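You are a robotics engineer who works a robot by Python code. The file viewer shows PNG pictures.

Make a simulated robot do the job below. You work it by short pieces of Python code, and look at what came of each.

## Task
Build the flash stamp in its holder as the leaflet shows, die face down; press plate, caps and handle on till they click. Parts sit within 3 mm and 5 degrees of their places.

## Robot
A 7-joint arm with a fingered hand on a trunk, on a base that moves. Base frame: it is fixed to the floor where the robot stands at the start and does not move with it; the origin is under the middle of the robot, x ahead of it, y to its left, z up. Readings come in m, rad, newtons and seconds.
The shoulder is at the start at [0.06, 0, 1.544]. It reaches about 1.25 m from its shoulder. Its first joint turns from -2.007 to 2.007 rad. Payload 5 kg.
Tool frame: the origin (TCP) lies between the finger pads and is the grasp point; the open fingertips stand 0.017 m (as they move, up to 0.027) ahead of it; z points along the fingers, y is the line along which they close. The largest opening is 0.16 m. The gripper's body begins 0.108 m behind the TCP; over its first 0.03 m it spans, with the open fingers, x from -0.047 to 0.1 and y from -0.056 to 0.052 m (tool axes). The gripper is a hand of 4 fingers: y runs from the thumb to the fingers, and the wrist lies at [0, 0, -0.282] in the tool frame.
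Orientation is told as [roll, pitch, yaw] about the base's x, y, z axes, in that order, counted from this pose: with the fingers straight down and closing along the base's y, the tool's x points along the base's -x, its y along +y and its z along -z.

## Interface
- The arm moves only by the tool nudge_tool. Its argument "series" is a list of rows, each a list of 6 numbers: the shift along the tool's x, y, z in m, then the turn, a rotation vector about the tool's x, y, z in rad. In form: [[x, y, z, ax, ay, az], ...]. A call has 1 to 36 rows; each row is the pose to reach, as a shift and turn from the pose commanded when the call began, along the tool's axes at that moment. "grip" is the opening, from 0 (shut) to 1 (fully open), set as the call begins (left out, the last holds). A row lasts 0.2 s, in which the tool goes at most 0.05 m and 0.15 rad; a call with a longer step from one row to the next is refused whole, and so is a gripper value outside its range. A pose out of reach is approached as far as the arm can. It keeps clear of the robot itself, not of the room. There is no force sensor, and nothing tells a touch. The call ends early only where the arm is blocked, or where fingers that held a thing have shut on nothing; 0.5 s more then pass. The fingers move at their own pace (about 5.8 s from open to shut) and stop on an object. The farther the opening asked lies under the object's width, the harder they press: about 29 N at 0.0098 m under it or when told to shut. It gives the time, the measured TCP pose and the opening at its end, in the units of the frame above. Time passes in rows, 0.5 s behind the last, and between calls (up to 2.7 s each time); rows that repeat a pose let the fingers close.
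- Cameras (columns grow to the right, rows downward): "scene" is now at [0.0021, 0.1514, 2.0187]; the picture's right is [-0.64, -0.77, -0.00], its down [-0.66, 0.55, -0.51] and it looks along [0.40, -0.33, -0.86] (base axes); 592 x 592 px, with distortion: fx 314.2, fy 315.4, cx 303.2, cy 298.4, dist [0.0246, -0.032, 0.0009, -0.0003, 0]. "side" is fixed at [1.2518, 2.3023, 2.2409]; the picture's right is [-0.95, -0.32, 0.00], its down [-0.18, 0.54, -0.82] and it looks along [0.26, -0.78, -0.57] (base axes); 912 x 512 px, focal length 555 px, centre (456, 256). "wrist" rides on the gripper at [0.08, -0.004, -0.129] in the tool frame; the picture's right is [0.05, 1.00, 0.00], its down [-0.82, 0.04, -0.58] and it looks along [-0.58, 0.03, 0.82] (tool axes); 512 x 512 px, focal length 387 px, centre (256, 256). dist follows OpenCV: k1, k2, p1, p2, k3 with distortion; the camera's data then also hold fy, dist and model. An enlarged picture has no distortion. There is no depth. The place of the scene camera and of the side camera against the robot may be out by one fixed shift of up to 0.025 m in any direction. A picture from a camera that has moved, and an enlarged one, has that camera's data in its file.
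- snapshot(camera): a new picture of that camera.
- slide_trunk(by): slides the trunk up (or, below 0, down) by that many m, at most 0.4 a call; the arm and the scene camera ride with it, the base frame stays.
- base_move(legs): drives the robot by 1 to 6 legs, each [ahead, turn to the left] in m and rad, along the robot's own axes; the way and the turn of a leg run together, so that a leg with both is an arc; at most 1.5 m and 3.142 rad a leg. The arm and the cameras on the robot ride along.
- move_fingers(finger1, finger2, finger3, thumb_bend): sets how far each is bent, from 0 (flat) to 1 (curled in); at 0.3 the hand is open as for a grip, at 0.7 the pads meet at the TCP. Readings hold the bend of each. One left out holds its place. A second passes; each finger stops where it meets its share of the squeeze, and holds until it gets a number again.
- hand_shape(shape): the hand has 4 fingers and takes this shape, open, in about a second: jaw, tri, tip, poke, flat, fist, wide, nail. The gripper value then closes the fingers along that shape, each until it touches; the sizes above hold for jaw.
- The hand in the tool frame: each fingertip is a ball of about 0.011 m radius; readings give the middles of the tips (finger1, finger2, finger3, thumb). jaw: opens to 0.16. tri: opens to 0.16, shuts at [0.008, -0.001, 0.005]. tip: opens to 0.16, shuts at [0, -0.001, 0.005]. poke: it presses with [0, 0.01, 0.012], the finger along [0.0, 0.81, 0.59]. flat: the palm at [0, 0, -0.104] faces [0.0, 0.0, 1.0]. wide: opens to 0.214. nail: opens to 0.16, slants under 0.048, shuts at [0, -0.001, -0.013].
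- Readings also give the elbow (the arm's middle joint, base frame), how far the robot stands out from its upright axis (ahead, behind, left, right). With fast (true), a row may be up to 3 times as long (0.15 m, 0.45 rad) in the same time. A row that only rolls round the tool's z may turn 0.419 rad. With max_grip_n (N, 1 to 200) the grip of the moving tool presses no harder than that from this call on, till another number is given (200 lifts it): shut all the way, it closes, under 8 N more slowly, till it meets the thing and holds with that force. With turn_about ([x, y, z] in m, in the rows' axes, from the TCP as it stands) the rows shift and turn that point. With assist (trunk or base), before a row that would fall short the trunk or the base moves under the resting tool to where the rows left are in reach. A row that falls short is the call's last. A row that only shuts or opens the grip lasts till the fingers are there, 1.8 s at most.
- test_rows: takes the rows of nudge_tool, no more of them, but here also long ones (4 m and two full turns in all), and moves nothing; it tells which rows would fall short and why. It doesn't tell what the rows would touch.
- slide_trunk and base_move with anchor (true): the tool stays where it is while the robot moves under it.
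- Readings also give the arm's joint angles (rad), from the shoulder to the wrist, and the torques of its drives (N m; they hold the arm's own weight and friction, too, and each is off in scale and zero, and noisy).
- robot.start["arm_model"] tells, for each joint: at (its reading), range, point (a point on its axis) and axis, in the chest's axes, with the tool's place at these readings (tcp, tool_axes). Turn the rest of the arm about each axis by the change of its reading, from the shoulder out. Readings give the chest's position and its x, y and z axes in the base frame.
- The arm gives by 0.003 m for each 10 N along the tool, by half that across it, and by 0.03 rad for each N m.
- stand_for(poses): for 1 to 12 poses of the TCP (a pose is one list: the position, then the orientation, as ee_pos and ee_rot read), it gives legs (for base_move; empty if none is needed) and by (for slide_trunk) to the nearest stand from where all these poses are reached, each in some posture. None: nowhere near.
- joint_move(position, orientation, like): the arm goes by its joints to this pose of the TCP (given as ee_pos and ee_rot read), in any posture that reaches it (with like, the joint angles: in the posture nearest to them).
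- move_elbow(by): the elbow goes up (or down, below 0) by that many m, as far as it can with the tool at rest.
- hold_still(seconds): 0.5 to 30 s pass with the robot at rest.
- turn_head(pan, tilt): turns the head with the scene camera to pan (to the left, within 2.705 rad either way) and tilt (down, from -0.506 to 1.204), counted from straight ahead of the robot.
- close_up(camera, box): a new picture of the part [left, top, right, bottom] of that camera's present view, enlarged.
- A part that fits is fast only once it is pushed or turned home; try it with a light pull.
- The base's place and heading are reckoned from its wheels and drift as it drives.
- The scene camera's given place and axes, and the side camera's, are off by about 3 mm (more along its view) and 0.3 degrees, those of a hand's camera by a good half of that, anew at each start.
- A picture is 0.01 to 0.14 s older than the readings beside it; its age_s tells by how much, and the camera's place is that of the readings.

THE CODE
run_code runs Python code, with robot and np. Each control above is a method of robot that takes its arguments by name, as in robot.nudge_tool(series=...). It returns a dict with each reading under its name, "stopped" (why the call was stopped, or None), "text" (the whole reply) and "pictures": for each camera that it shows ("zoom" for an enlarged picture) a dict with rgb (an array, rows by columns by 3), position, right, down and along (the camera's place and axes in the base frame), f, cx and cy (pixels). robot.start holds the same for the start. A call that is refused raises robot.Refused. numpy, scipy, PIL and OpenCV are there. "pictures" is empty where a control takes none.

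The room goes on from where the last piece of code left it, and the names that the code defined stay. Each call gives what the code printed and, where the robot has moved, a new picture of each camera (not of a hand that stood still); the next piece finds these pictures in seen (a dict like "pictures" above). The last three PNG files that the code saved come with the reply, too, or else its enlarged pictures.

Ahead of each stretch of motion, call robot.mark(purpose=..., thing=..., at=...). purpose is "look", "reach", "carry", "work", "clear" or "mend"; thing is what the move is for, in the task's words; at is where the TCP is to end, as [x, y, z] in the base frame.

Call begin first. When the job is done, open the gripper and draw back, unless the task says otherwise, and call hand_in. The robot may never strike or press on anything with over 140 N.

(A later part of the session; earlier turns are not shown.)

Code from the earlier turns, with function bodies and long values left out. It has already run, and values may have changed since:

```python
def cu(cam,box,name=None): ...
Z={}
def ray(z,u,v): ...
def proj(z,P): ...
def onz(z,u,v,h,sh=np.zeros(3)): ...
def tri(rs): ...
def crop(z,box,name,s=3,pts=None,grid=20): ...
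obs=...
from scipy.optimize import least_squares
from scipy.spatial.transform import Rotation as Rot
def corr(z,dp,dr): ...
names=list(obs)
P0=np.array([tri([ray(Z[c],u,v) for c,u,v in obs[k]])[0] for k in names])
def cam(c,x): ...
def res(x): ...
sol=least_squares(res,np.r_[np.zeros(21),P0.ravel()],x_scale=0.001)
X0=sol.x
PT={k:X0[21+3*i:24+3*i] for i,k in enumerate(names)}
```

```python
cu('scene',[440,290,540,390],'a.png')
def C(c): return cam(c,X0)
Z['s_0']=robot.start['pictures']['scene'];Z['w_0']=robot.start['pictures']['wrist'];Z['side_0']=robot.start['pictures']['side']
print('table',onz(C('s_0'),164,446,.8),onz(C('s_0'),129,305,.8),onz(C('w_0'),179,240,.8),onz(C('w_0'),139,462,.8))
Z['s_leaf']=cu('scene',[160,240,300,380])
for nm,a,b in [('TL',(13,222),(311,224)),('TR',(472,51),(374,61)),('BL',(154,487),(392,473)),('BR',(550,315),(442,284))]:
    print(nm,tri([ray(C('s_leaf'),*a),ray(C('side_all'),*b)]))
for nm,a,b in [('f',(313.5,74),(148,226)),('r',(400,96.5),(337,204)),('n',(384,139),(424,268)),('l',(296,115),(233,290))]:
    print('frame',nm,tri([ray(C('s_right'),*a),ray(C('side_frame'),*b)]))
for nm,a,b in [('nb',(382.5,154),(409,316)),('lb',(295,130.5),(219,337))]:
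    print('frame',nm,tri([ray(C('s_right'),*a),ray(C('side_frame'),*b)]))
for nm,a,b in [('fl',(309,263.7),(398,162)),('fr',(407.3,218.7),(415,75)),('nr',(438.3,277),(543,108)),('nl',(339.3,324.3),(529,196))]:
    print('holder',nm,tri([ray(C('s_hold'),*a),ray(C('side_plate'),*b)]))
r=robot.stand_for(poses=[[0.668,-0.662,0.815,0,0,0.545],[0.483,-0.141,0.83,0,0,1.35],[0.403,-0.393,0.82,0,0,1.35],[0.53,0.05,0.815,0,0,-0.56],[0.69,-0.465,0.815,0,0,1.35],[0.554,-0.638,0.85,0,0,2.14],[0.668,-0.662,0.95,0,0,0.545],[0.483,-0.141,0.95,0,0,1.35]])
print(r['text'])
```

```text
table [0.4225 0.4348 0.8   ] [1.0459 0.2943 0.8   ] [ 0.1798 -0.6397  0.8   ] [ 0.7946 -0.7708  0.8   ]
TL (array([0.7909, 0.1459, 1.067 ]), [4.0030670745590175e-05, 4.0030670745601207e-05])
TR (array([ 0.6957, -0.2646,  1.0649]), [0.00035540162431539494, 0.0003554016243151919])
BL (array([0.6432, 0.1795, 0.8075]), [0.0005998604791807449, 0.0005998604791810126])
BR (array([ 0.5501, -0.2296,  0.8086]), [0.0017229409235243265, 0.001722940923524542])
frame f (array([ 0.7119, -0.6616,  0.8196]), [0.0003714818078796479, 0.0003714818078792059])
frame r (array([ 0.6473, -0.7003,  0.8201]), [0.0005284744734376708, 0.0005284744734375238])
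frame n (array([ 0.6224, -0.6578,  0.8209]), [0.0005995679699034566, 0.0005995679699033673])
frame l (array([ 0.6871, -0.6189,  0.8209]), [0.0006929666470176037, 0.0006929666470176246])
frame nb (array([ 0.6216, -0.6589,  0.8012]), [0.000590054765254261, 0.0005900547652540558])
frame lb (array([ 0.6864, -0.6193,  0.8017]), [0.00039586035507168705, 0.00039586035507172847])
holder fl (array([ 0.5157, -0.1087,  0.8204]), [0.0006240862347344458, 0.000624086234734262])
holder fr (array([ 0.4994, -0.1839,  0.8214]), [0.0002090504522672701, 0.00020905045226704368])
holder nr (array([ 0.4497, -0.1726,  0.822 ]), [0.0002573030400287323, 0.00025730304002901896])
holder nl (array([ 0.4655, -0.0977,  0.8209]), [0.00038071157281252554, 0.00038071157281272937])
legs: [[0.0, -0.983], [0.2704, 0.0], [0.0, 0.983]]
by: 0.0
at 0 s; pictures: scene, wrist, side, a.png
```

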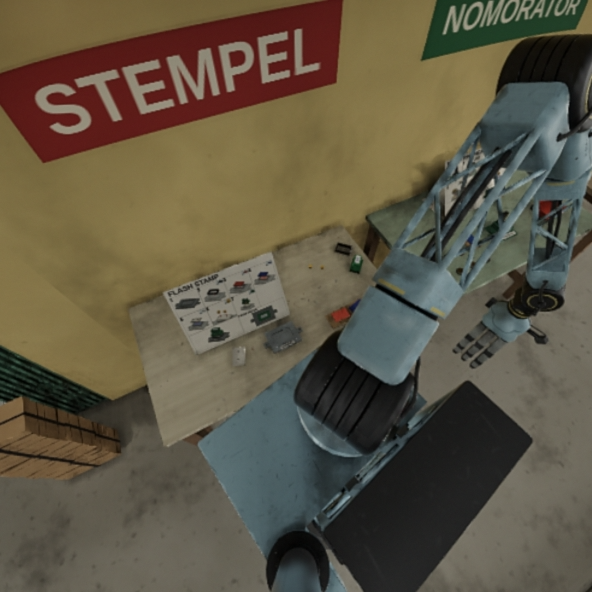

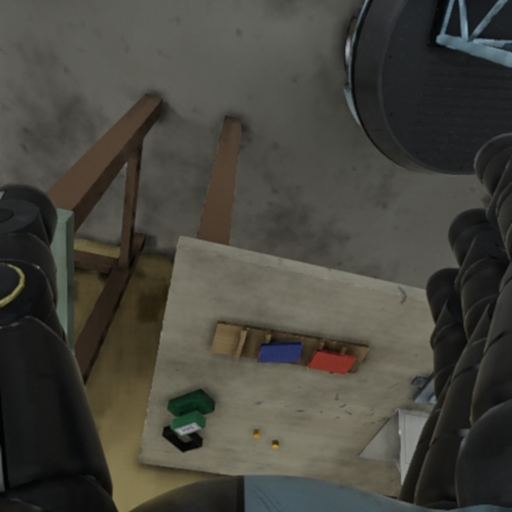

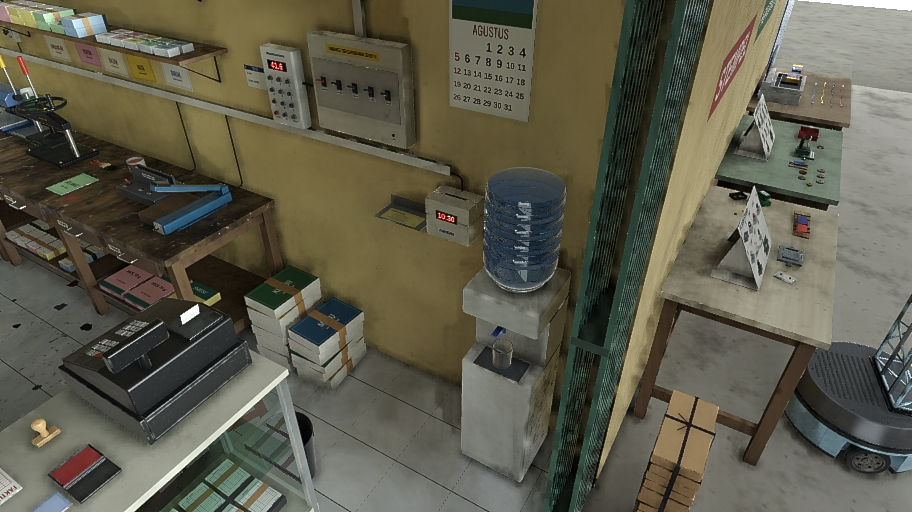

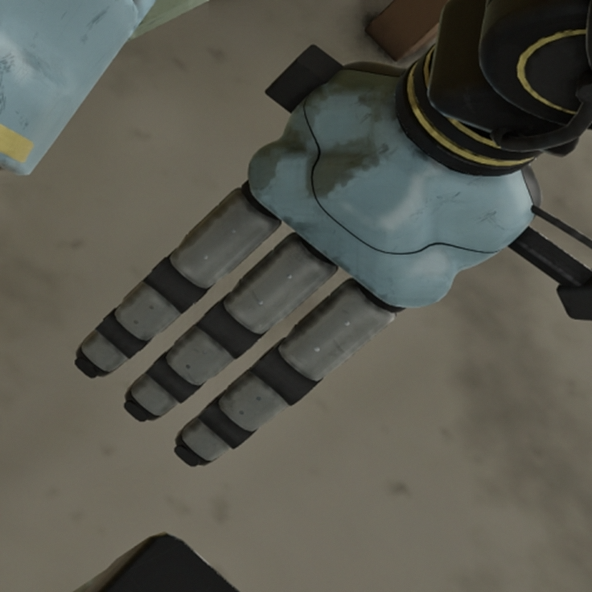

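```python
AM=robot.start['arm_model']
qa=np.array(AM['at']);QR=np.array(AM['range']);AP=np.array(AM['point']);AX=np.array(AM['axis']);AX/=np.linalg.norm(AX,axis=1)[:,None]
def fk(q,chest=np.array([0.0015,0,1.5442])):
    R=np.eye(3);t=np.zeros(3);pts=[]
    for i in range(7):
        pts.append(R@AP[i]+t+chest)
        Ri=Rot.from_rotvec(AX[i]*(q[i]-qa[i])).as_matrix()
        t=t+R@(AP[i]-Ri@AP[i]);R=R@Ri
    return R@np.array(AM['tcp'])+t+chest,R@np.array(AM['tool_axes']).T,np.array(pts)
R0=np.diag([-1.,1,-1])
def RM(rpy): return Rot.from_euler('xyz',rpy).as_matrix()@R0
def RPY(R): return Rot.from_matrix(R@R0).as_euler('xyz')
def ik(p,R,q0,ch):
    def f(q):
        a,b,_=fk(q,ch); return np.r_[(a-p)*10,Rot.from_matrix(b@R.T).as_rotvec()*3,(q-q0)*0.01]
    s=least_squares(f,np.clip(q0,QR[:,0]+1e-3,QR[:,1]-1e-3),bounds=(QR[:,0],QR[:,1]))
    return s.x,np.linalg.norm(fk(s.x,ch)[0]-p)
print(np.linalg.norm(AP[3]-AP[1]),np.linalg.norm(AP[5]-AP[3]))
for dz in(-0.15,-0.25,-0.35):
    ch=np.array([0.0015,0,1.5442+dz]);q=qa.copy();print(dz)
    for nm,p,y in [('frame',[0.667,-0.66,0.815],0.545),('hold',[0.483,-0.141,0.83],1.36),('red',[0.403,-0.393,0.82],1.33),('plate',[0.53,0.05,0.815],2.58),('plate',[0.53,0.05,0.815],1.01),('plate',[0.53,0.05,0.815],-0.56),('cap',[0.69,-0.465,0.8],1.0),('handle',[0.554,-0.638,0.85],2.14)]:
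        q,e=ik(np.array(p),RM([0,0,y]),q,ch);print(' ',nm,q,round(e,4),fk(q,ch)[2][3])
```

```text
0.5010426428957919 0.4628380602327341
-0.15
  frame [ 0.5299  1.8386 -1.3441  0.6067  1.5446  1.2202  3.002 ] 0.0011 [ 0.4533 -0.2781  1.2529]
  hold [-0.7225  1.7772 -1.03    2.1676  2.0654  1.2647  1.7719] 0.0 [0.4491 0.2925 1.2702]
  red [-0.1809  1.9383 -1.193   1.9866  2.0652  1.4005  1.4624] 0.0 [0.5214 0.0435 1.2   ]
  plate [-1.1455  1.8334 -1.0641  2.091   2.068   1.2898  1.0465] 0.0 [0.2926 0.4188 1.2443]
  plate [-0.9829  1.5927 -0.8942  2.091   1.9715  1.0097  2.4696] 0.0 [0.366  0.3964 1.3562]
  plate [-0.1989  1.1522 -0.0946  2.0911  2.4263  0.1323  3.002 ] 0.0 [0.5266 0.09   1.5578]
  cap [ 0.2015  1.5671 -0.8083  1.1969  1.2309  0.8743  2.4399] 0.0 [ 0.5444 -0.1303  1.3663]
  handle [ 0.5476  1.4566 -0.6941  1.1719  1.0073  0.851   1.1234] 0.0 [ 0.4738 -0.2835  1.4182]
-0.25
  frame [ 0.5553  1.5141 -0.7762  0.8039  0.9178  1.0775  3.002 ] 0.0 [ 0.4705 -0.2891  1.2918]
  hold [-0.4634  1.219  -0.8446  2.2804  1.774   0.7993  1.5874] 0.0 [0.504  0.1853 1.4393]
  red [ 0.0316  1.3601 -0.9693  2.0959  1.6897  0.9478  1.2821] 0.0 [ 0.5534 -0.0509  1.3748]
  plate [-0.8093  1.1905 -0.7662  2.2069  1.7233  0.7097  0.8279] 0.0 [0.411  0.3235 1.4505]
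  plate [-0.716   1.1165 -0.6613  2.2069  1.6939  0.5899  2.3706] 0.0 [0.4287 0.2846 1.4826]
  plate [-0.1019  0.9315  0.004   2.207   2.3745 -0.0043  3.002 ] 0.0 [0.4857 0.0439 1.5574]
  cap [ 0.2146  1.3607 -0.7323  1.3253  1.0454  0.8571  2.4663] 0.0 [ 0.5389 -0.1333  1.367 ]
  handle [ 0.5978  1.244  -0.5593  1.278   0.7504  0.8288  1.2139] 0.0 [ 0.4491 -0.2914  1.4198]
-0.35
  frame [ 0.5428  1.3509 -0.7288  0.9058  0.8083  1.1173  3.002 ] 0.0 [ 0.4698 -0.2796  1.2718]
  hold [ 0.2085  0.6633 -0.1271  2.3479  0.5298  0.1555  2.5188] 0.0 [ 0.3942 -0.0756  1.5612]
  red [ 0.7292  0.7361 -0.1467  2.1619  0.3808  0.2675  2.1756] 0.0 [ 0.3309 -0.2488  1.5355]
  plate [-0.137   0.7083 -0.035   2.2791  0.1479  0.1563  2.0965] 0.0 [0.416  0.0477 1.5453]
  plate [-0.3374  0.728  -0.2597  2.279   0.855   0.2287  3.002 ] 0.0 [0.408  0.1102 1.5391]
  plate [ 0.1084  0.7249  0.2396  2.2792  2.3307 -0.2186  3.002 ] 0.0 [ 0.423  -0.0286  1.5401]
  cap [ 1.0389  1.172   0.6731  1.4016  2.2912 -0.8699  0.4657] 0.0 [ 0.3247 -0.3937  1.357 ]
  handle [ 1.3887  1.2145  0.8734  1.3325  2.161  -1.0443 -0.9198] 0.0 [ 0.1806 -0.4633  1.3424]
at 0 s; pictures: none, as the robot has not moved
```

```python
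LAST=robot.start
def show(r):
    global LAST
    LAST=r
    print('t',r['clock'],'stopped',r['stopped'],'pos',r['ee_pos'],'rot',r['ee_rot'],'open',r['opening'],r.get('shape'))
    print(' tips',r['fingertips'],'bend',r['bend']);print(' q',r['joint angles'],'tau',r['joint torques'],'chest',r['chest position'],'base',r['robot x, y, heading'])
def mkrows(wps,vmax=0.045,wmax=0.13,blend=0.04,nmin=2,ease=True):
    # wps: list of (pos,R); rounded polyline, eased speed
    P=[CMD[0]]+[np.array(w[0],float) for w in wps];Rs=[CMD[1]]+[w[1] for w in wps]
    V=[np.r_[CMD[1].T@(p-CMD[0]),Rot.from_matrix(CMD[1].T@R).as_rotvec()] for p,R in zip(P,Rs)]
    pts=[V[0]]
    for i in range(1,len(V)-1):
        a,b,c=V[i-1],V[i],V[i+1]
        fa=min(0.5,blend/max(1e-6,np.linalg.norm((b-a)[:3])));fc=min(0.5,blend/max(1e-6,np.linalg.norm((c-b)[:3])))
        s=b+(a-b)*fa;e=b+(c-b)*fc
        for t in np.linspace(0,1,12): pts.append((1-t)**2*s+2*t*(1-t)*b+t*t*e)
    pts.append(V[-1]);pts=np.array(pts)
    d=np.diff(pts,axis=0);L=np.r_[0,np.cumsum(np.maximum(np.linalg.norm(d[:,:3],axis=1)/vmax,np.linalg.norm(d[:,3:],axis=1)/wmax)+1e-9)]
    n=nmin
    while True:
        w=np.ones(n)
        if ease:
            for i in range(n): w[i]=min(1,(i+1)/2.5,(n-i)/3.)
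        if w.sum()>=L[-1]: break
        n+=1
    s=np.cumsum(w)/w.sum()*L[-1]
    return np.stack([np.interp(s,L,pts[:,k]) for k in range(6)],1)
def go(wps,grip=None,hold=0,force=None,**kw):
    global CMD
    rows=mkrows(wps,**kw).tolist();rows+= [rows[-1]]*hold
    a={}
    if grip is not None:a['grip']=float(grip)
    if force is not None:a['max_grip_n']=force
    r=robot.nudge_tool(series=rows,**a)
    CMD=(np.array(wps[-1][0],float),wps[-1][1])
    show(r);print(' rows',len(rows),'err',np.array(r['ee_pos'])-CMD[0],Rot.from_matrix(RM(r['ee_rot'])@CMD[1].T).as_rotvec())
    return r
robot.mark(purpose='reach',thing='frame',at=[0.667,-0.66,0.83])
r=robot.slide_trunk(by=-0.22);show(r)
CMD=(np.array(r['ee_pos']),RM(r['ee_rot']))
wps=[([0.35,-0.605,0.95],RM([0,0,0.3])),([0.667,-0.66,0.92],RM([0,0,0.54]))]
print(robot.test_rows(series=mkrows(wps,blend=0.2).tolist())['text'])
```

```text
t 3.3 stopped None pos [-0.0382, -0.5441, 0.9026] rot [0.002, -0.001, -0.001] open 0.1601 jaw
 tips [[0.0302, 0.0898, 0.0075], [0.0, 0.0898, 0.0073], [-0.0297, 0.0895, 0.0065], [-0.0003, -0.0915, 0.0037]] bend [0.3, 0.3, 0.3, 0.3]
 q [1.311, 0.939, -0.522, 2.058, 1.121, 0.463, 1.998] tau [2.19, -35.81, -5.45, -5.96, 0.32, -0.59, 0.05] chest [-0.0002, 0.0007, 1.3241] base [0.0007, 0.0033, -0.001]
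every row is in reach
fingertips at the last pose, as now bent (base frame): [[0.595, -0.597, 0.912], [0.621, -0.582, 0.912], [0.646, -0.566, 0.912], [0.714, -0.738, 0.915]]
at 3 s; pictures: scene, wrist, side
```

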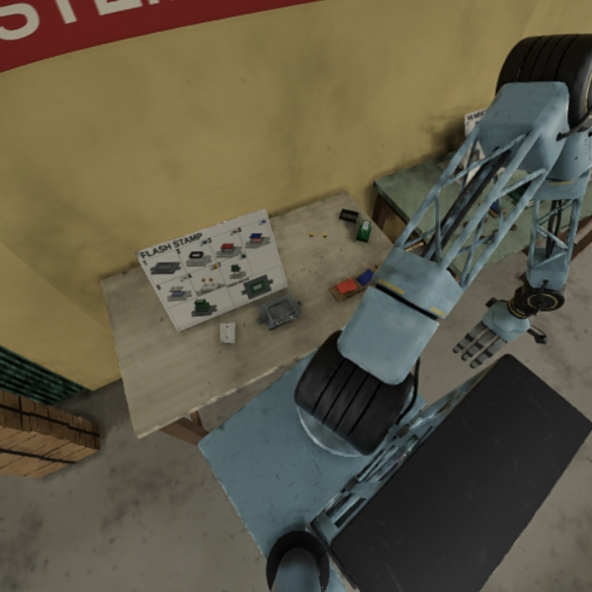

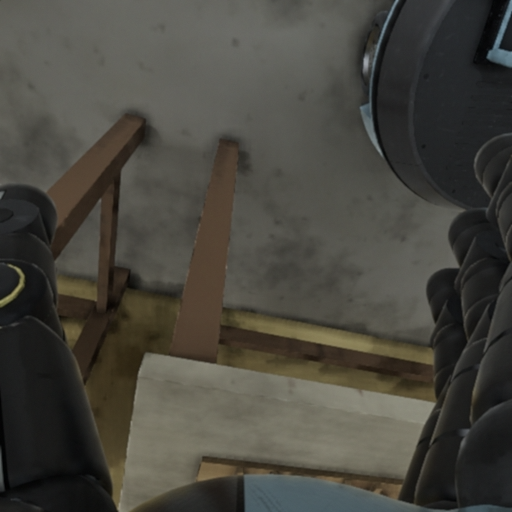

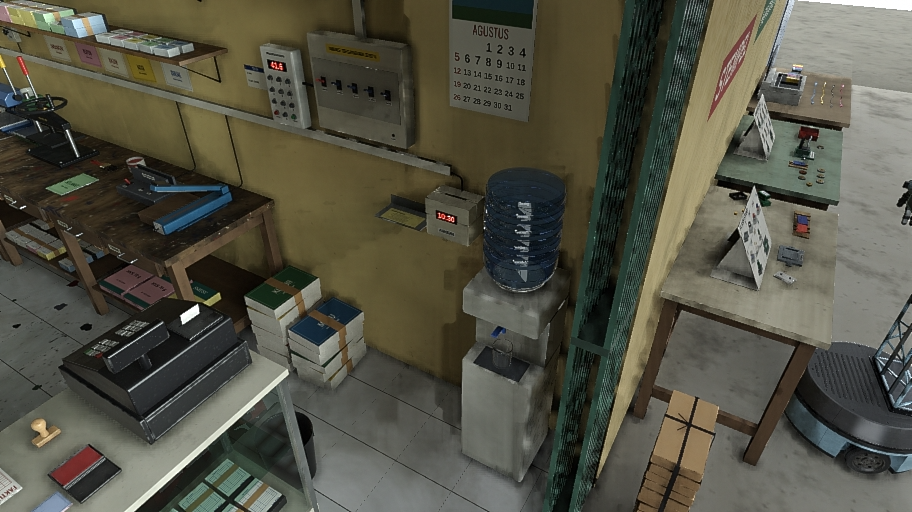

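```python
Z['s2_hold']=cu('scene',[210,270,310,370]);Z['s2_right']=cu('scene',[290,200,390,300])
robot.mark(purpose='reach',thing='frame',at=[0.667,-0.66,0.83])
r=go([([0.45,-0.62,0.96],RM([0,0,0.36])),([0.64,-0.656,0.94],RM([0,0,0.52])),([0.667,-0.66,0.89],RM([0,0,0.54]))],grip=0.45,blend=0.15)
Z['w1']=robot.snapshot(camera='wrist')['pictures']['wrist']
```

```text
t 7.5 stopped None pos [0.6703, -0.6597, 0.8886] rot [-0.001, 0.001, 0.538] open 0.0718 jaw
 tips [[0.0304, 0.0458, 0.0062], [0.0002, 0.0464, 0.0058], [-0.0295, 0.0454, 0.0058], [-0.0006, -0.049, 0.0042]] bend [0.52, 0.52, 0.52, 0.52]
 q [0.546, 1.438, -0.75, 0.853, 0.866, 1.093, 3.011] tau [1.15, -50.02, -8.19, -10.71, 0.44, -0.1, -0.3] chest [-0.001, -0.0003, 1.323] base [0.0007, 0.0033, -0.001]
 rows 19 err [ 0.0033  0.0003 -0.0014] [-0.0014  0.0003 -0.002 ]
at 7 s; pictures: scene, wrist, side, 029_zoom.png, 030_zoom.png
```

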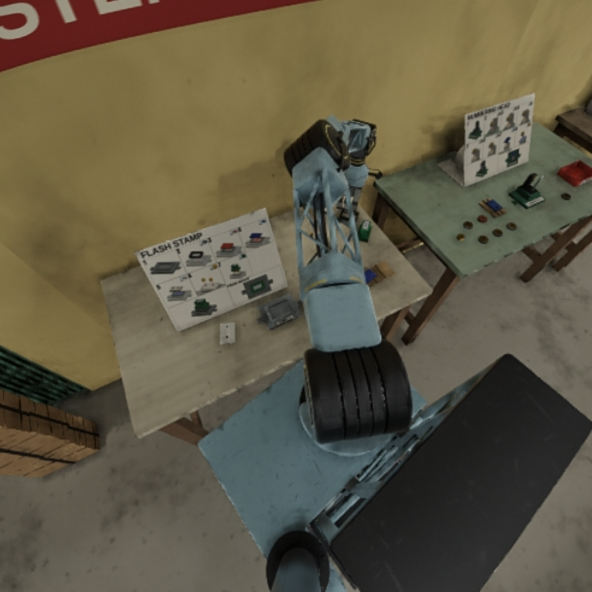

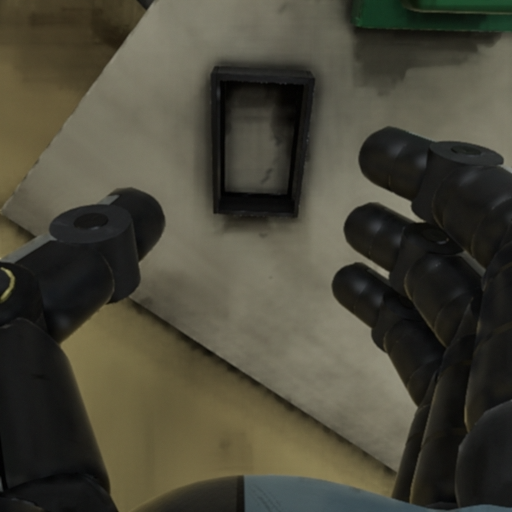

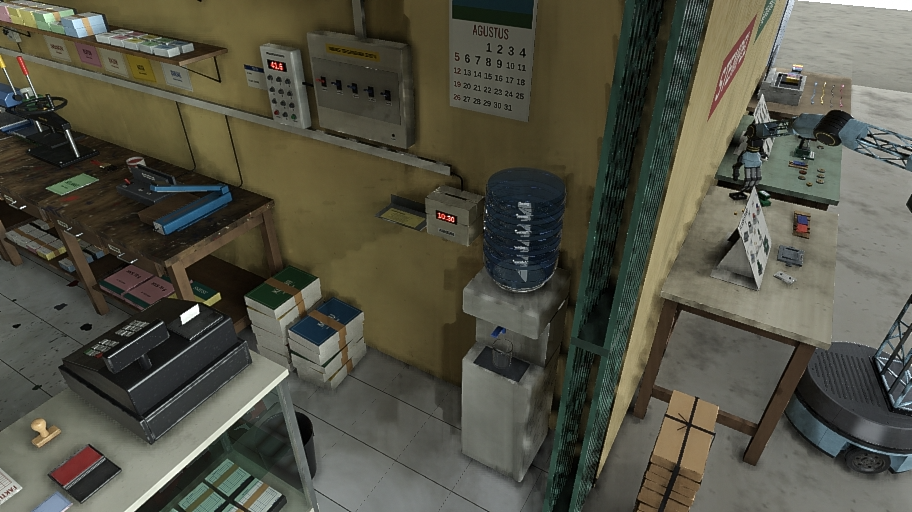

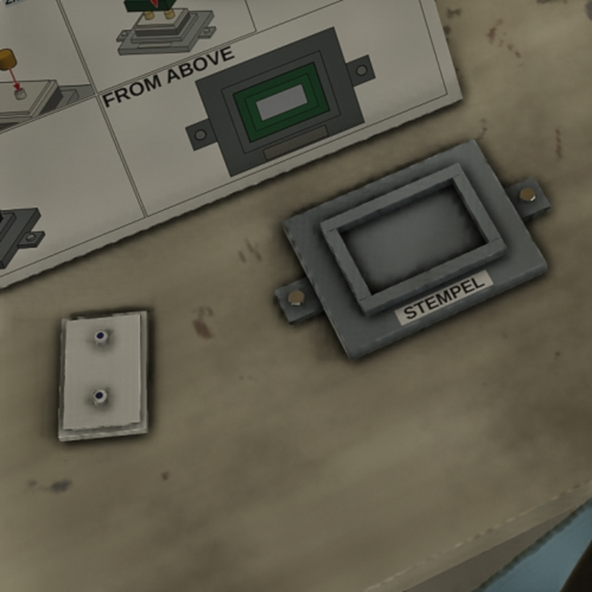

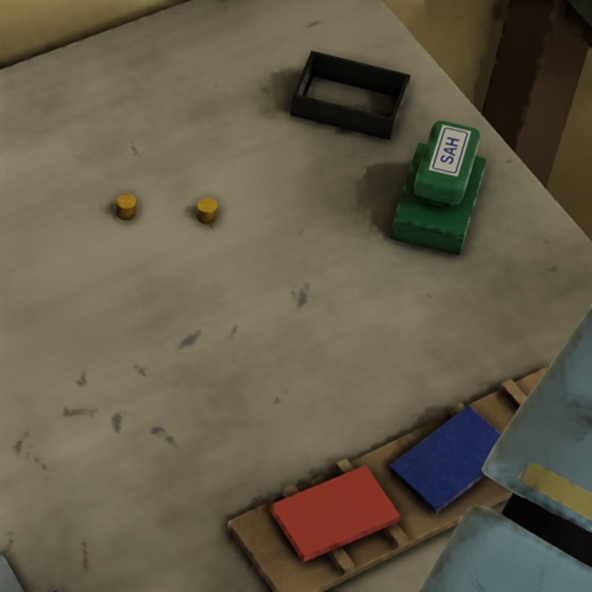

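```python
def gam(z,g=0.5):
    z=dict(z);z['rgb']=(255*(z['rgb']/255.)**g).astype(np.uint8);return z
def wcu(box):
    z=cu('wrist',box);z['ee']=(np.array(LAST['ee_pos']),RM(LAST['ee_rot']));z['tips']=np.array(LAST['fingertips']);return z
Z['w1f']=wcu([180,60,345,225])
crop(gam(Z['w1f']),(0,0,512,512),'a.png',2,grid=40)
Z['w1t']=wcu([320,120,500,300]);
z=Z['w1t'];p,R=z['ee']
crop(gam(z),(0,0,512,512),'b.png',2,grid=40,pts=proj(z,p+z['tips']@R.T))
cu('side',[715,160,785,205],'c.png')
print(R.T@(z['position']-p),R.T@z['right'],R.T@z['down'],R.T@z['along'])
```

```text
[ 0.0829 -0.0035 -0.1292] [ 0.0511  0.9987 -0.0012] [-0.8146  0.041  -0.5786] [-0.5778  0.0307  0.8156]
at 7 s; pictures: a.png, b.png, c.png
```

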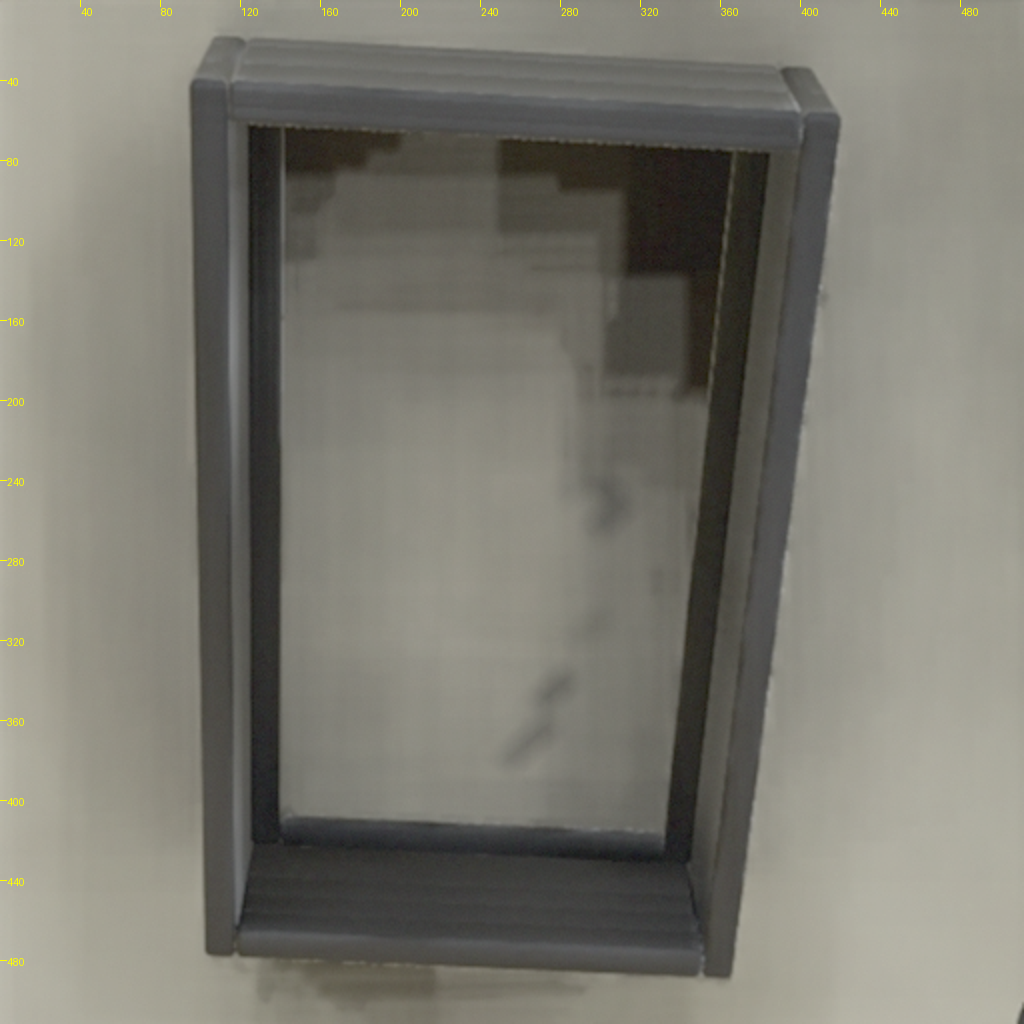

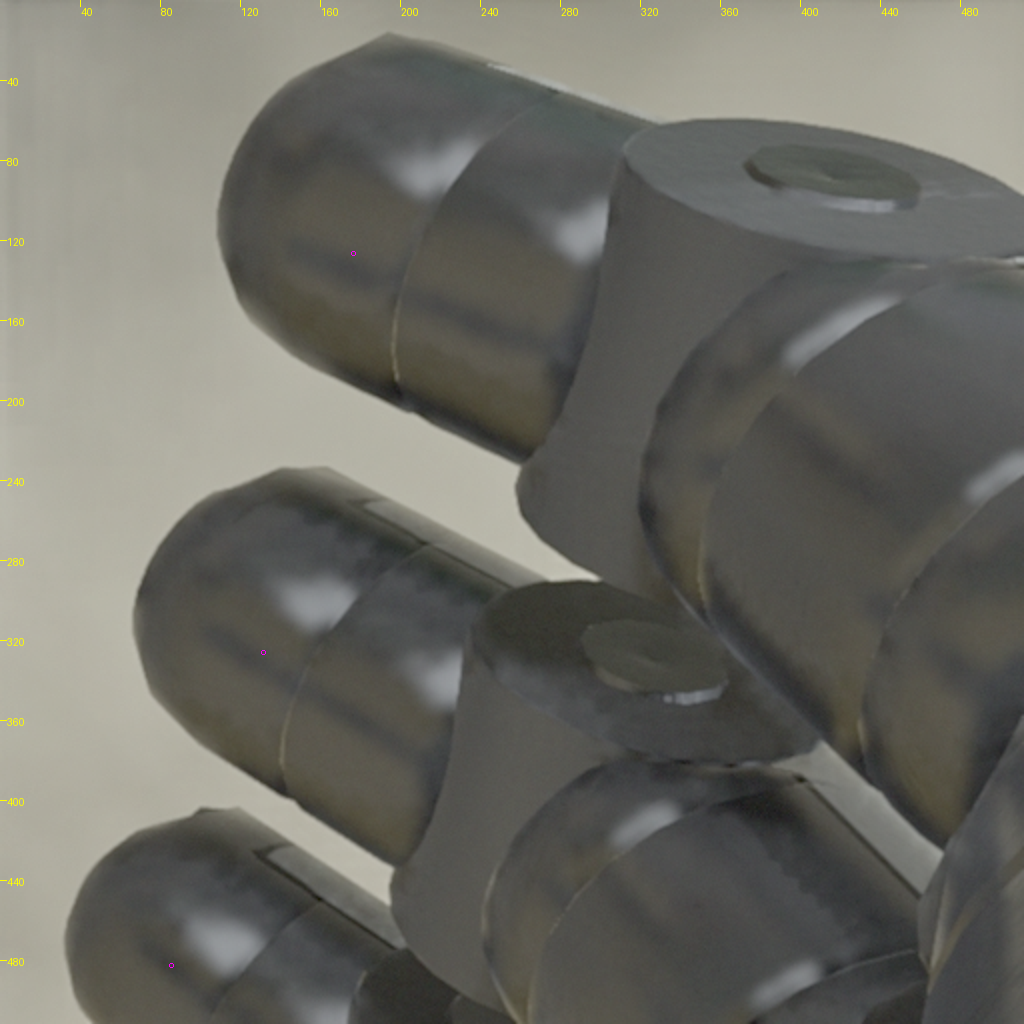

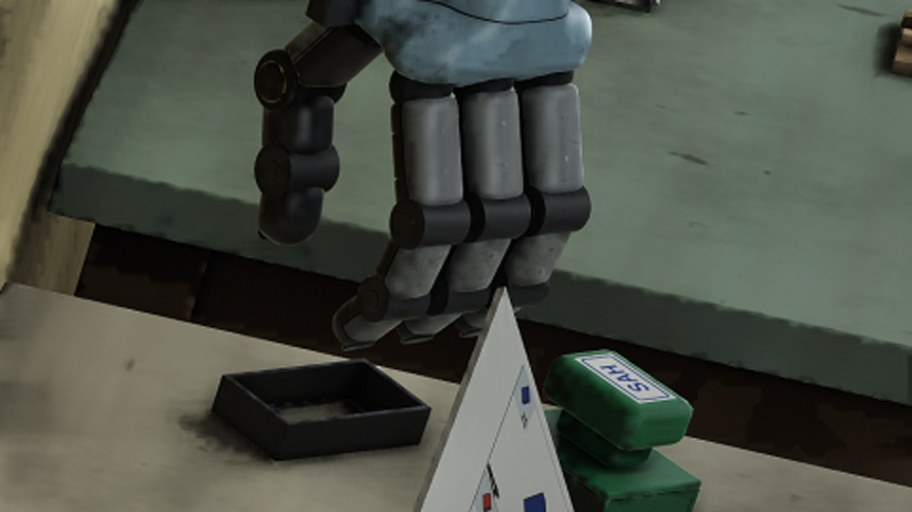

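```python
r=robot.snapshot(camera='wrist');print(r.keys());print(r['text']);print({a:b for a,b in r['pictures']['wrist'].items() if a!='rgb'})
print({a:b for a,b in Z['w1'].items() if a!='rgb'})
print(LAST['pictures'].keys())
z=Z['w1f']
for h in (0.819,0.820,0.821):
    Q=np.array([onz(z,u,v,h) for u,v in [(95.5,40),(420.5,56.5),(365.5,489),(103,477.5)]])
    print(Q.mean(0),np.linalg.norm(Q-np.roll(Q,1,0),axis=1),[np.arctan2(*(Q[i]-Q[j])[1::-1]) for i,j in((3,0),(2,1),(1,0),(2,3))])
    Q=np.array([onz(z,u,v,h) for u,v in [(115,60),(399,75),(351,474),(118.5,464)]])
    print(' in',Q.mean(0),np.linalg.norm(Q-np.roll(Q,1,0),axis=1))
```

```text
dict_keys(['stopped', 'text', 'taken', 'pictures'])
taken
{'position': array([ 0.601 , -0.705 ,  1.0179]), 'right': array([-0.5556,  0.8314,  0.0003]), 'down': array([0.6787, 0.4534, 0.5777]), 'along': array([ 0.4802,  0.3213, -0.8162]), 'f': 386.9, 'cx': 256.0, 'cy': 256.0, 'age_s': 0.024}
{'position': array([ 0.601 , -0.705 ,  1.0179]), 'right': array([-0.5556,  0.8314,  0.0003]), 'down': array([0.6787, 0.4534, 0.5777]), 'along': array([ 0.4802,  0.3213, -0.8162]), 'f': 386.9, 'cx': 256.0, 'cy': 256.0, 'age_s': 0.024}
dict_keys([])
[ 0.6616 -0.6625  0.819 ] [0.0758 0.0497 0.0759 0.0497] [np.float64(0.5403975499618386), np.float64(0.5405636882995527), np.float64(2.1131484078436635), np.float64(2.109787305255701)]
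 in [ 0.6614 -0.6626  0.819 ] [0.0701 0.0438 0.0701 0.0437]
[ 0.6613 -0.6627  0.82  ] [0.0754 0.0494 0.0755 0.0494] [np.float64(0.5403975499618368), np.float64(0.540563688299553), np.float64(2.1131484078436644), np.float64(2.1097873052557023)]
 in [ 0.6611 -0.6628  0.82  ] [0.0697 0.0436 0.0697 0.0434]
[ 0.661  -0.6629  0.821 ] [0.075  0.0492 0.0752 0.0492] [np.float64(0.5403975499618378), np.float64(0.540563688299552), np.float64(2.1131484078436658), np.float64(2.1097873052557032)]
 in [ 0.6608 -0.663   0.821 ] [0.0694 0.0434 0.0694 0.0432]
at 7 s; pictures: none, as the robot has not moved
```

```python
w0=robot.start['pictures']['wrist'];Rs=RM(robot.start['ee_rot'])
def ortho(M):
    u,s,vt=np.linalg.svd(M);return u@vt
RC=ortho(Rs.T@np.stack([w0['right'],w0['down'],w0['along']],1));TC=Rs.T@(w0['position']-np.array(robot.start['ee_pos']))
print(TC,RC)
def eeof(z):
    R=ortho(np.stack([z['right'],z['down'],z['along']],1))@RC.T
    return z['position']-R@TC,R
def rest(pr=True):
    p,R=eeof(robot.snapshot(camera='wrist')['pictures']['wrist'])
    if pr: print('rest',p,RPY(R),'vs cmd',p-CMD[0],Rot.from_matrix(R@CMD[1].T).as_rotvec())
    return p,R
def wcu(box):
    z=cu('wrist',box);z['ee']=eeof(z);z['tips']=np.array(LAST['fingertips']);return z
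rest()
R=RM([0,0,0.5405]);p=np.array([0.6613,-0.6627,0.8235])+R[:,1]*0.0013
robot.mark(purpose='reach',thing='frame',at=p.tolist())
r=go([(p,R)],grip=0.385,vmax=0.025)
rest()
Z['w2f']=wcu([120,90,390,360]);z=Z['w2f']
crop(gam(z),(0,0,512,512),'a.png',2,grid=40,pts=proj(z,z['ee'][0]+z['tips']@z['ee'][1].T))
```

```text
[ 0.0796 -0.0049 -0.1295] [[ 0.0535 -0.8156 -0.5761]
 [ 0.9986  0.0437  0.031 ]
 [-0.0001 -0.5769  0.8168]]
rest [ 0.667  -0.6601  0.8885] [ 0.0003 -0.001   0.5356] vs cmd [ 0.     -0.0001 -0.0015] [ 0.0007 -0.0007 -0.0044]
t 8.9 stopped None pos [0.6597, -0.6612, 0.8222] rot [-0.002, 0.001, 0.538] open 0.0616 jaw
 tips [[0.0304, 0.0411, 0.0058], [0.0004, 0.0414, 0.0058], [-0.0302, 0.0411, 0.0064], [0.0001, -0.0437, 0.0047]] bend [0.55, 0.55, 0.55, 0.55]
 q [0.578, 1.524, -0.723, 0.799, 0.874, 1.04, 3.014] tau [1.78, -50.74, -7.51, -9.67, 0.21, -0.29, 0.0] chest [-0.0008, -0.0004, 1.323] base [0.0007, 0.0033, -0.001]
 rows 5 err [-0.0009  0.0004 -0.0013] [-0.0022 -0.0002 -0.0025]
rest [ 0.6588 -0.6605  0.8242] [-0.0002 -0.0028  0.5355] vs cmd [-0.0019  0.001   0.0007] [ 0.0012 -0.0026 -0.005 ]
at 9 s; pictures: scene, wrist, side, a.png
```

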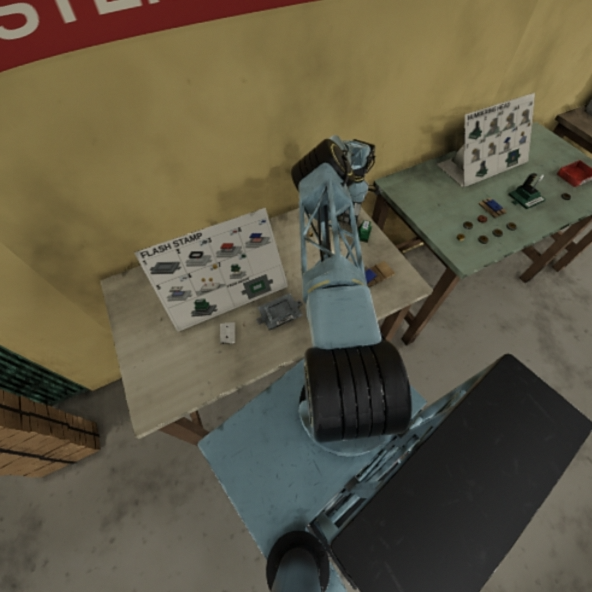

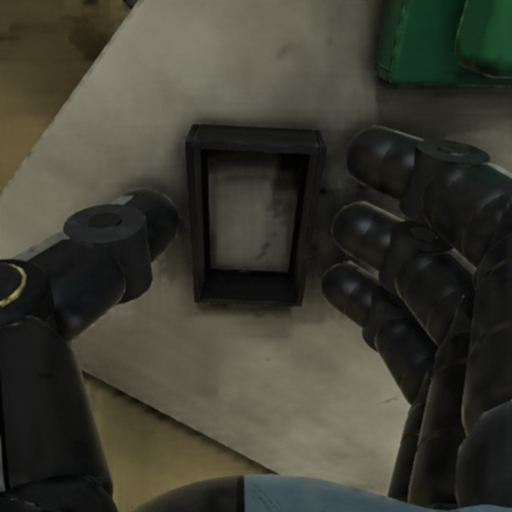

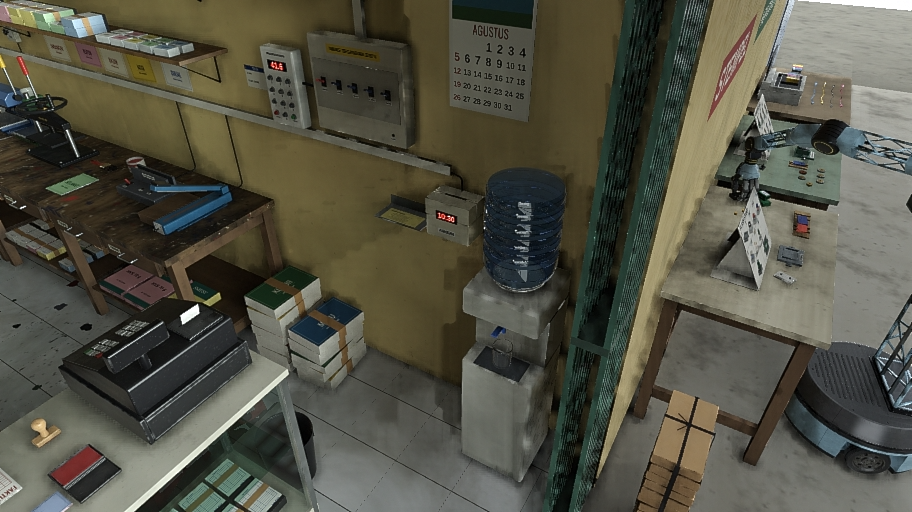

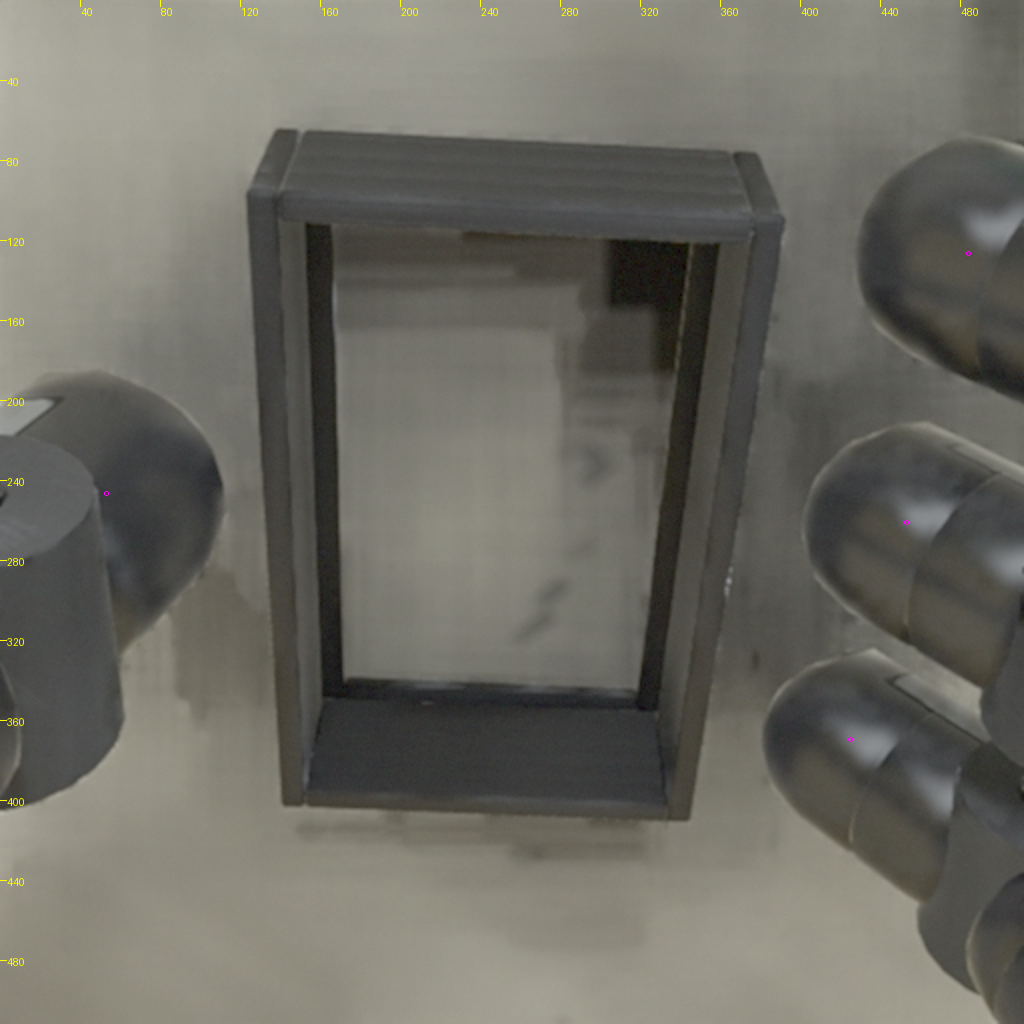

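```python
def toolcam(z):
    z=dict(z);z['position']=TC.copy();z['right'],z['down'],z['along']=RC.T;return z
def rect(L,W,h=0): # object frame = tool-like axes (x to camera side, y to fingers, z down); order: TL,TR,BR,BL in the wrist picture
    return np.array([[L/2,-W/2,h],[L/2,W/2,h],[-L/2,W/2,h],[-L/2,-W/2,h]])
def T(x,P): return Rot.from_rotvec(x[3:6]).apply(P)+x[:3]
def pnp(z,M,uv,x0=None,free=range(6)):
    zc=toolcam(z);uv=np.array(uv,float);x=np.array([0,0,0.02,0,0,0.]) if x0 is None else np.array(x0,float);free=list(free)
    def f(y):
        x[free]=y;return (proj(zc,T(x,M))-uv).ravel()
    s=least_squares(f,x[free].copy(),x_scale=0.01);x[free]=s.x
    return x.copy(),np.sqrt(np.mean(s.fun**2))
uv1=[(95.5,40),(420.5,56.5),(365.5,489),(103,477.5)];uv2=[(123.5,95),(392.5,108),(345,410.5),(141.5,402.5)]
for z,uv in((Z['w1f'],uv1),(Z['w2f'],uv2)):
    x,e=pnp(z,rect(.0754,.0494),uv);p,R=eeof(z);print(x,e,p+R@x[:3])
for H in(0.017,0.018,0.019,0.02):
    print(H,pnp(Z['w2f'],np.r_[rect(.0754,.0494),rect(.0754,.0494,H)[:2]],uv2+[(138,64),(378.5,76.5)]))
for a,b in zip(uv1,uv2): print(tri([ray(Z['w1f'],*a),ray(Z['w2f'],*b)]))
crop(Z['side_plate'],(300,30,620,290),'a.png',3)
```

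```text
[ 0.0064  0.0007  0.0684 -0.0005  0.0007 -0.0052] 0.18489407633774607 [ 0.6612 -0.6627  0.8201]
[-0.0037 -0.0021  0.0031 -0.0051  0.0029 -0.0058] 0.06998474851518813 [ 0.663  -0.6604  0.8212]
0.017 (array([-0.0036, -0.0021,  0.0032, -0.0036,  0.0017, -0.0055]), np.float64(1.0858144203061615))
0.018 (array([-0.0037, -0.0021,  0.0032, -0.0039,  0.0014, -0.0055]), np.float64(0.5425507140260503))
0.019 (array([-0.0038, -0.0021,  0.0033, -0.0043,  0.0005, -0.0055]), np.float64(0.21258780520349266))
0.02 (array([-0.004 , -0.0021,  0.0033, -0.0046, -0.001 , -0.0056]), np.float64(0.6362697474997788))
(array([ 0.6387, -0.7024,  0.8339]), [0.000984355411122158, 0.0009843554111219242])
(array([ 0.6146, -0.6652,  0.8394]), [0.00010769755585435419, 0.0001076975558544096])
(array([ 0.6763, -0.6263,  0.8309]), [0.00037301364006229836, 0.000373013640062123])
(array([ 0.701 , -0.6657,  0.8295]), [0.0007846644395970055, 0.0007846644395968884])
at 9 s; pictures: a.png
```

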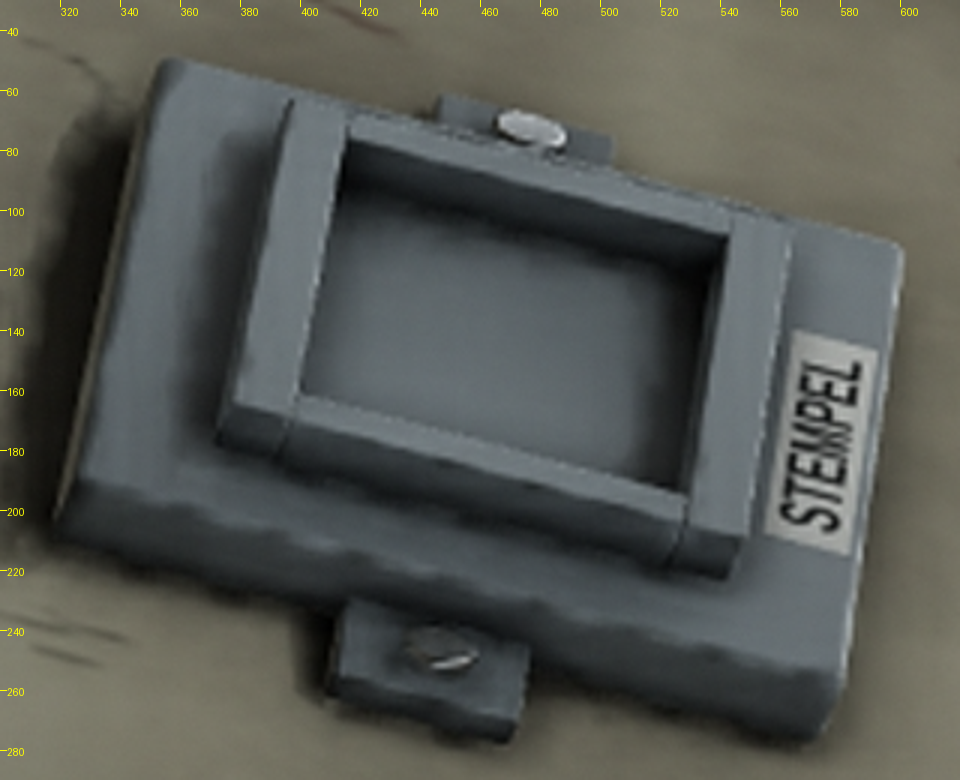

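```python
def rel(d,w=(0,0,0),base=None):
    p,R=CMD if base is None else base
    return (p+R@np.array(d,float),R@Rot.from_rotvec(w).as_matrix())
def gripto(g,force=None,n=1):
    a={} if force is None else {'max_grip_n':force}
    r=robot.nudge_tool(series=[[0]*6]*n,grip=float(g),**a);show(r);return r
w=rel([-0.0035,-0.0009,0.0017],[0,0,-0.003])
robot.mark(purpose='reach',thing='frame',at=w[0].tolist())
go([w],grip=0.35,nmin=1)
gripto(0,force=10)
rest()
Z['w3f']=wcu([120,90,390,360]);z=Z['w3f']
crop(gam(z),(0,0,512,512),'a.png',2,grid=40,pts=proj(toolcam(z),z['tips']))
```

```text
t 9.6 stopped None pos [0.6625, -0.6601, 0.8213] rot [-0.001, -0.001, 0.546] open 0.0584 jaw
 tips [[0.0297, 0.0401, 0.0055], [0.0006, 0.0402, 0.0061], [-0.0295, 0.0398, 0.006], [-0.0001, -0.0405, 0.0042]] bend [0.55, 0.55, 0.55, 0.56]
 q [0.567, 1.541, -0.761, 0.784, 0.915, 1.056, 3.005] tau [2.47, -50.66, -7.8, -9.7, 0.17, -0.44, -0.13] chest [-0.0011, -0.0003, 1.3226] base [0.0007, 0.0033, -0.001]
 rows 1 err [-0.0016  0.0005 -0.0005] [-0.0003 -0.0014  0.0025]
t 10.9 stopped None pos [0.6626, -0.6601, 0.8213] rot [-0.001, -0.001, 0.546] open 0.0467 jaw
 tips [[0.0302, 0.0342, 0.006], [-0.0008, 0.0343, 0.0058], [-0.0304, 0.0343, 0.0059], [0.0007, -0.0351, 0.0039]] bend [0.58, 0.58, 0.58, 0.59]
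 q [0.567, 1.541, -0.759, 0.785, 0.915, 1.056, 3.004] tau [1.64, -50.37, -8.56, -9.48, 0.27, -0.41, 0.02] chest [-0.0008, -0.0003, 1.3226] base [0.0007, 0.0033, -0.001]
rest [ 0.6628 -0.6602  0.8206] [ 0.0004 -0.0025  0.5454] vs cmd [-0.0012  0.0003 -0.0012] [ 0.0016 -0.002   0.0019]
at 11 s; pictures: scene, wrist, side, a.png
```

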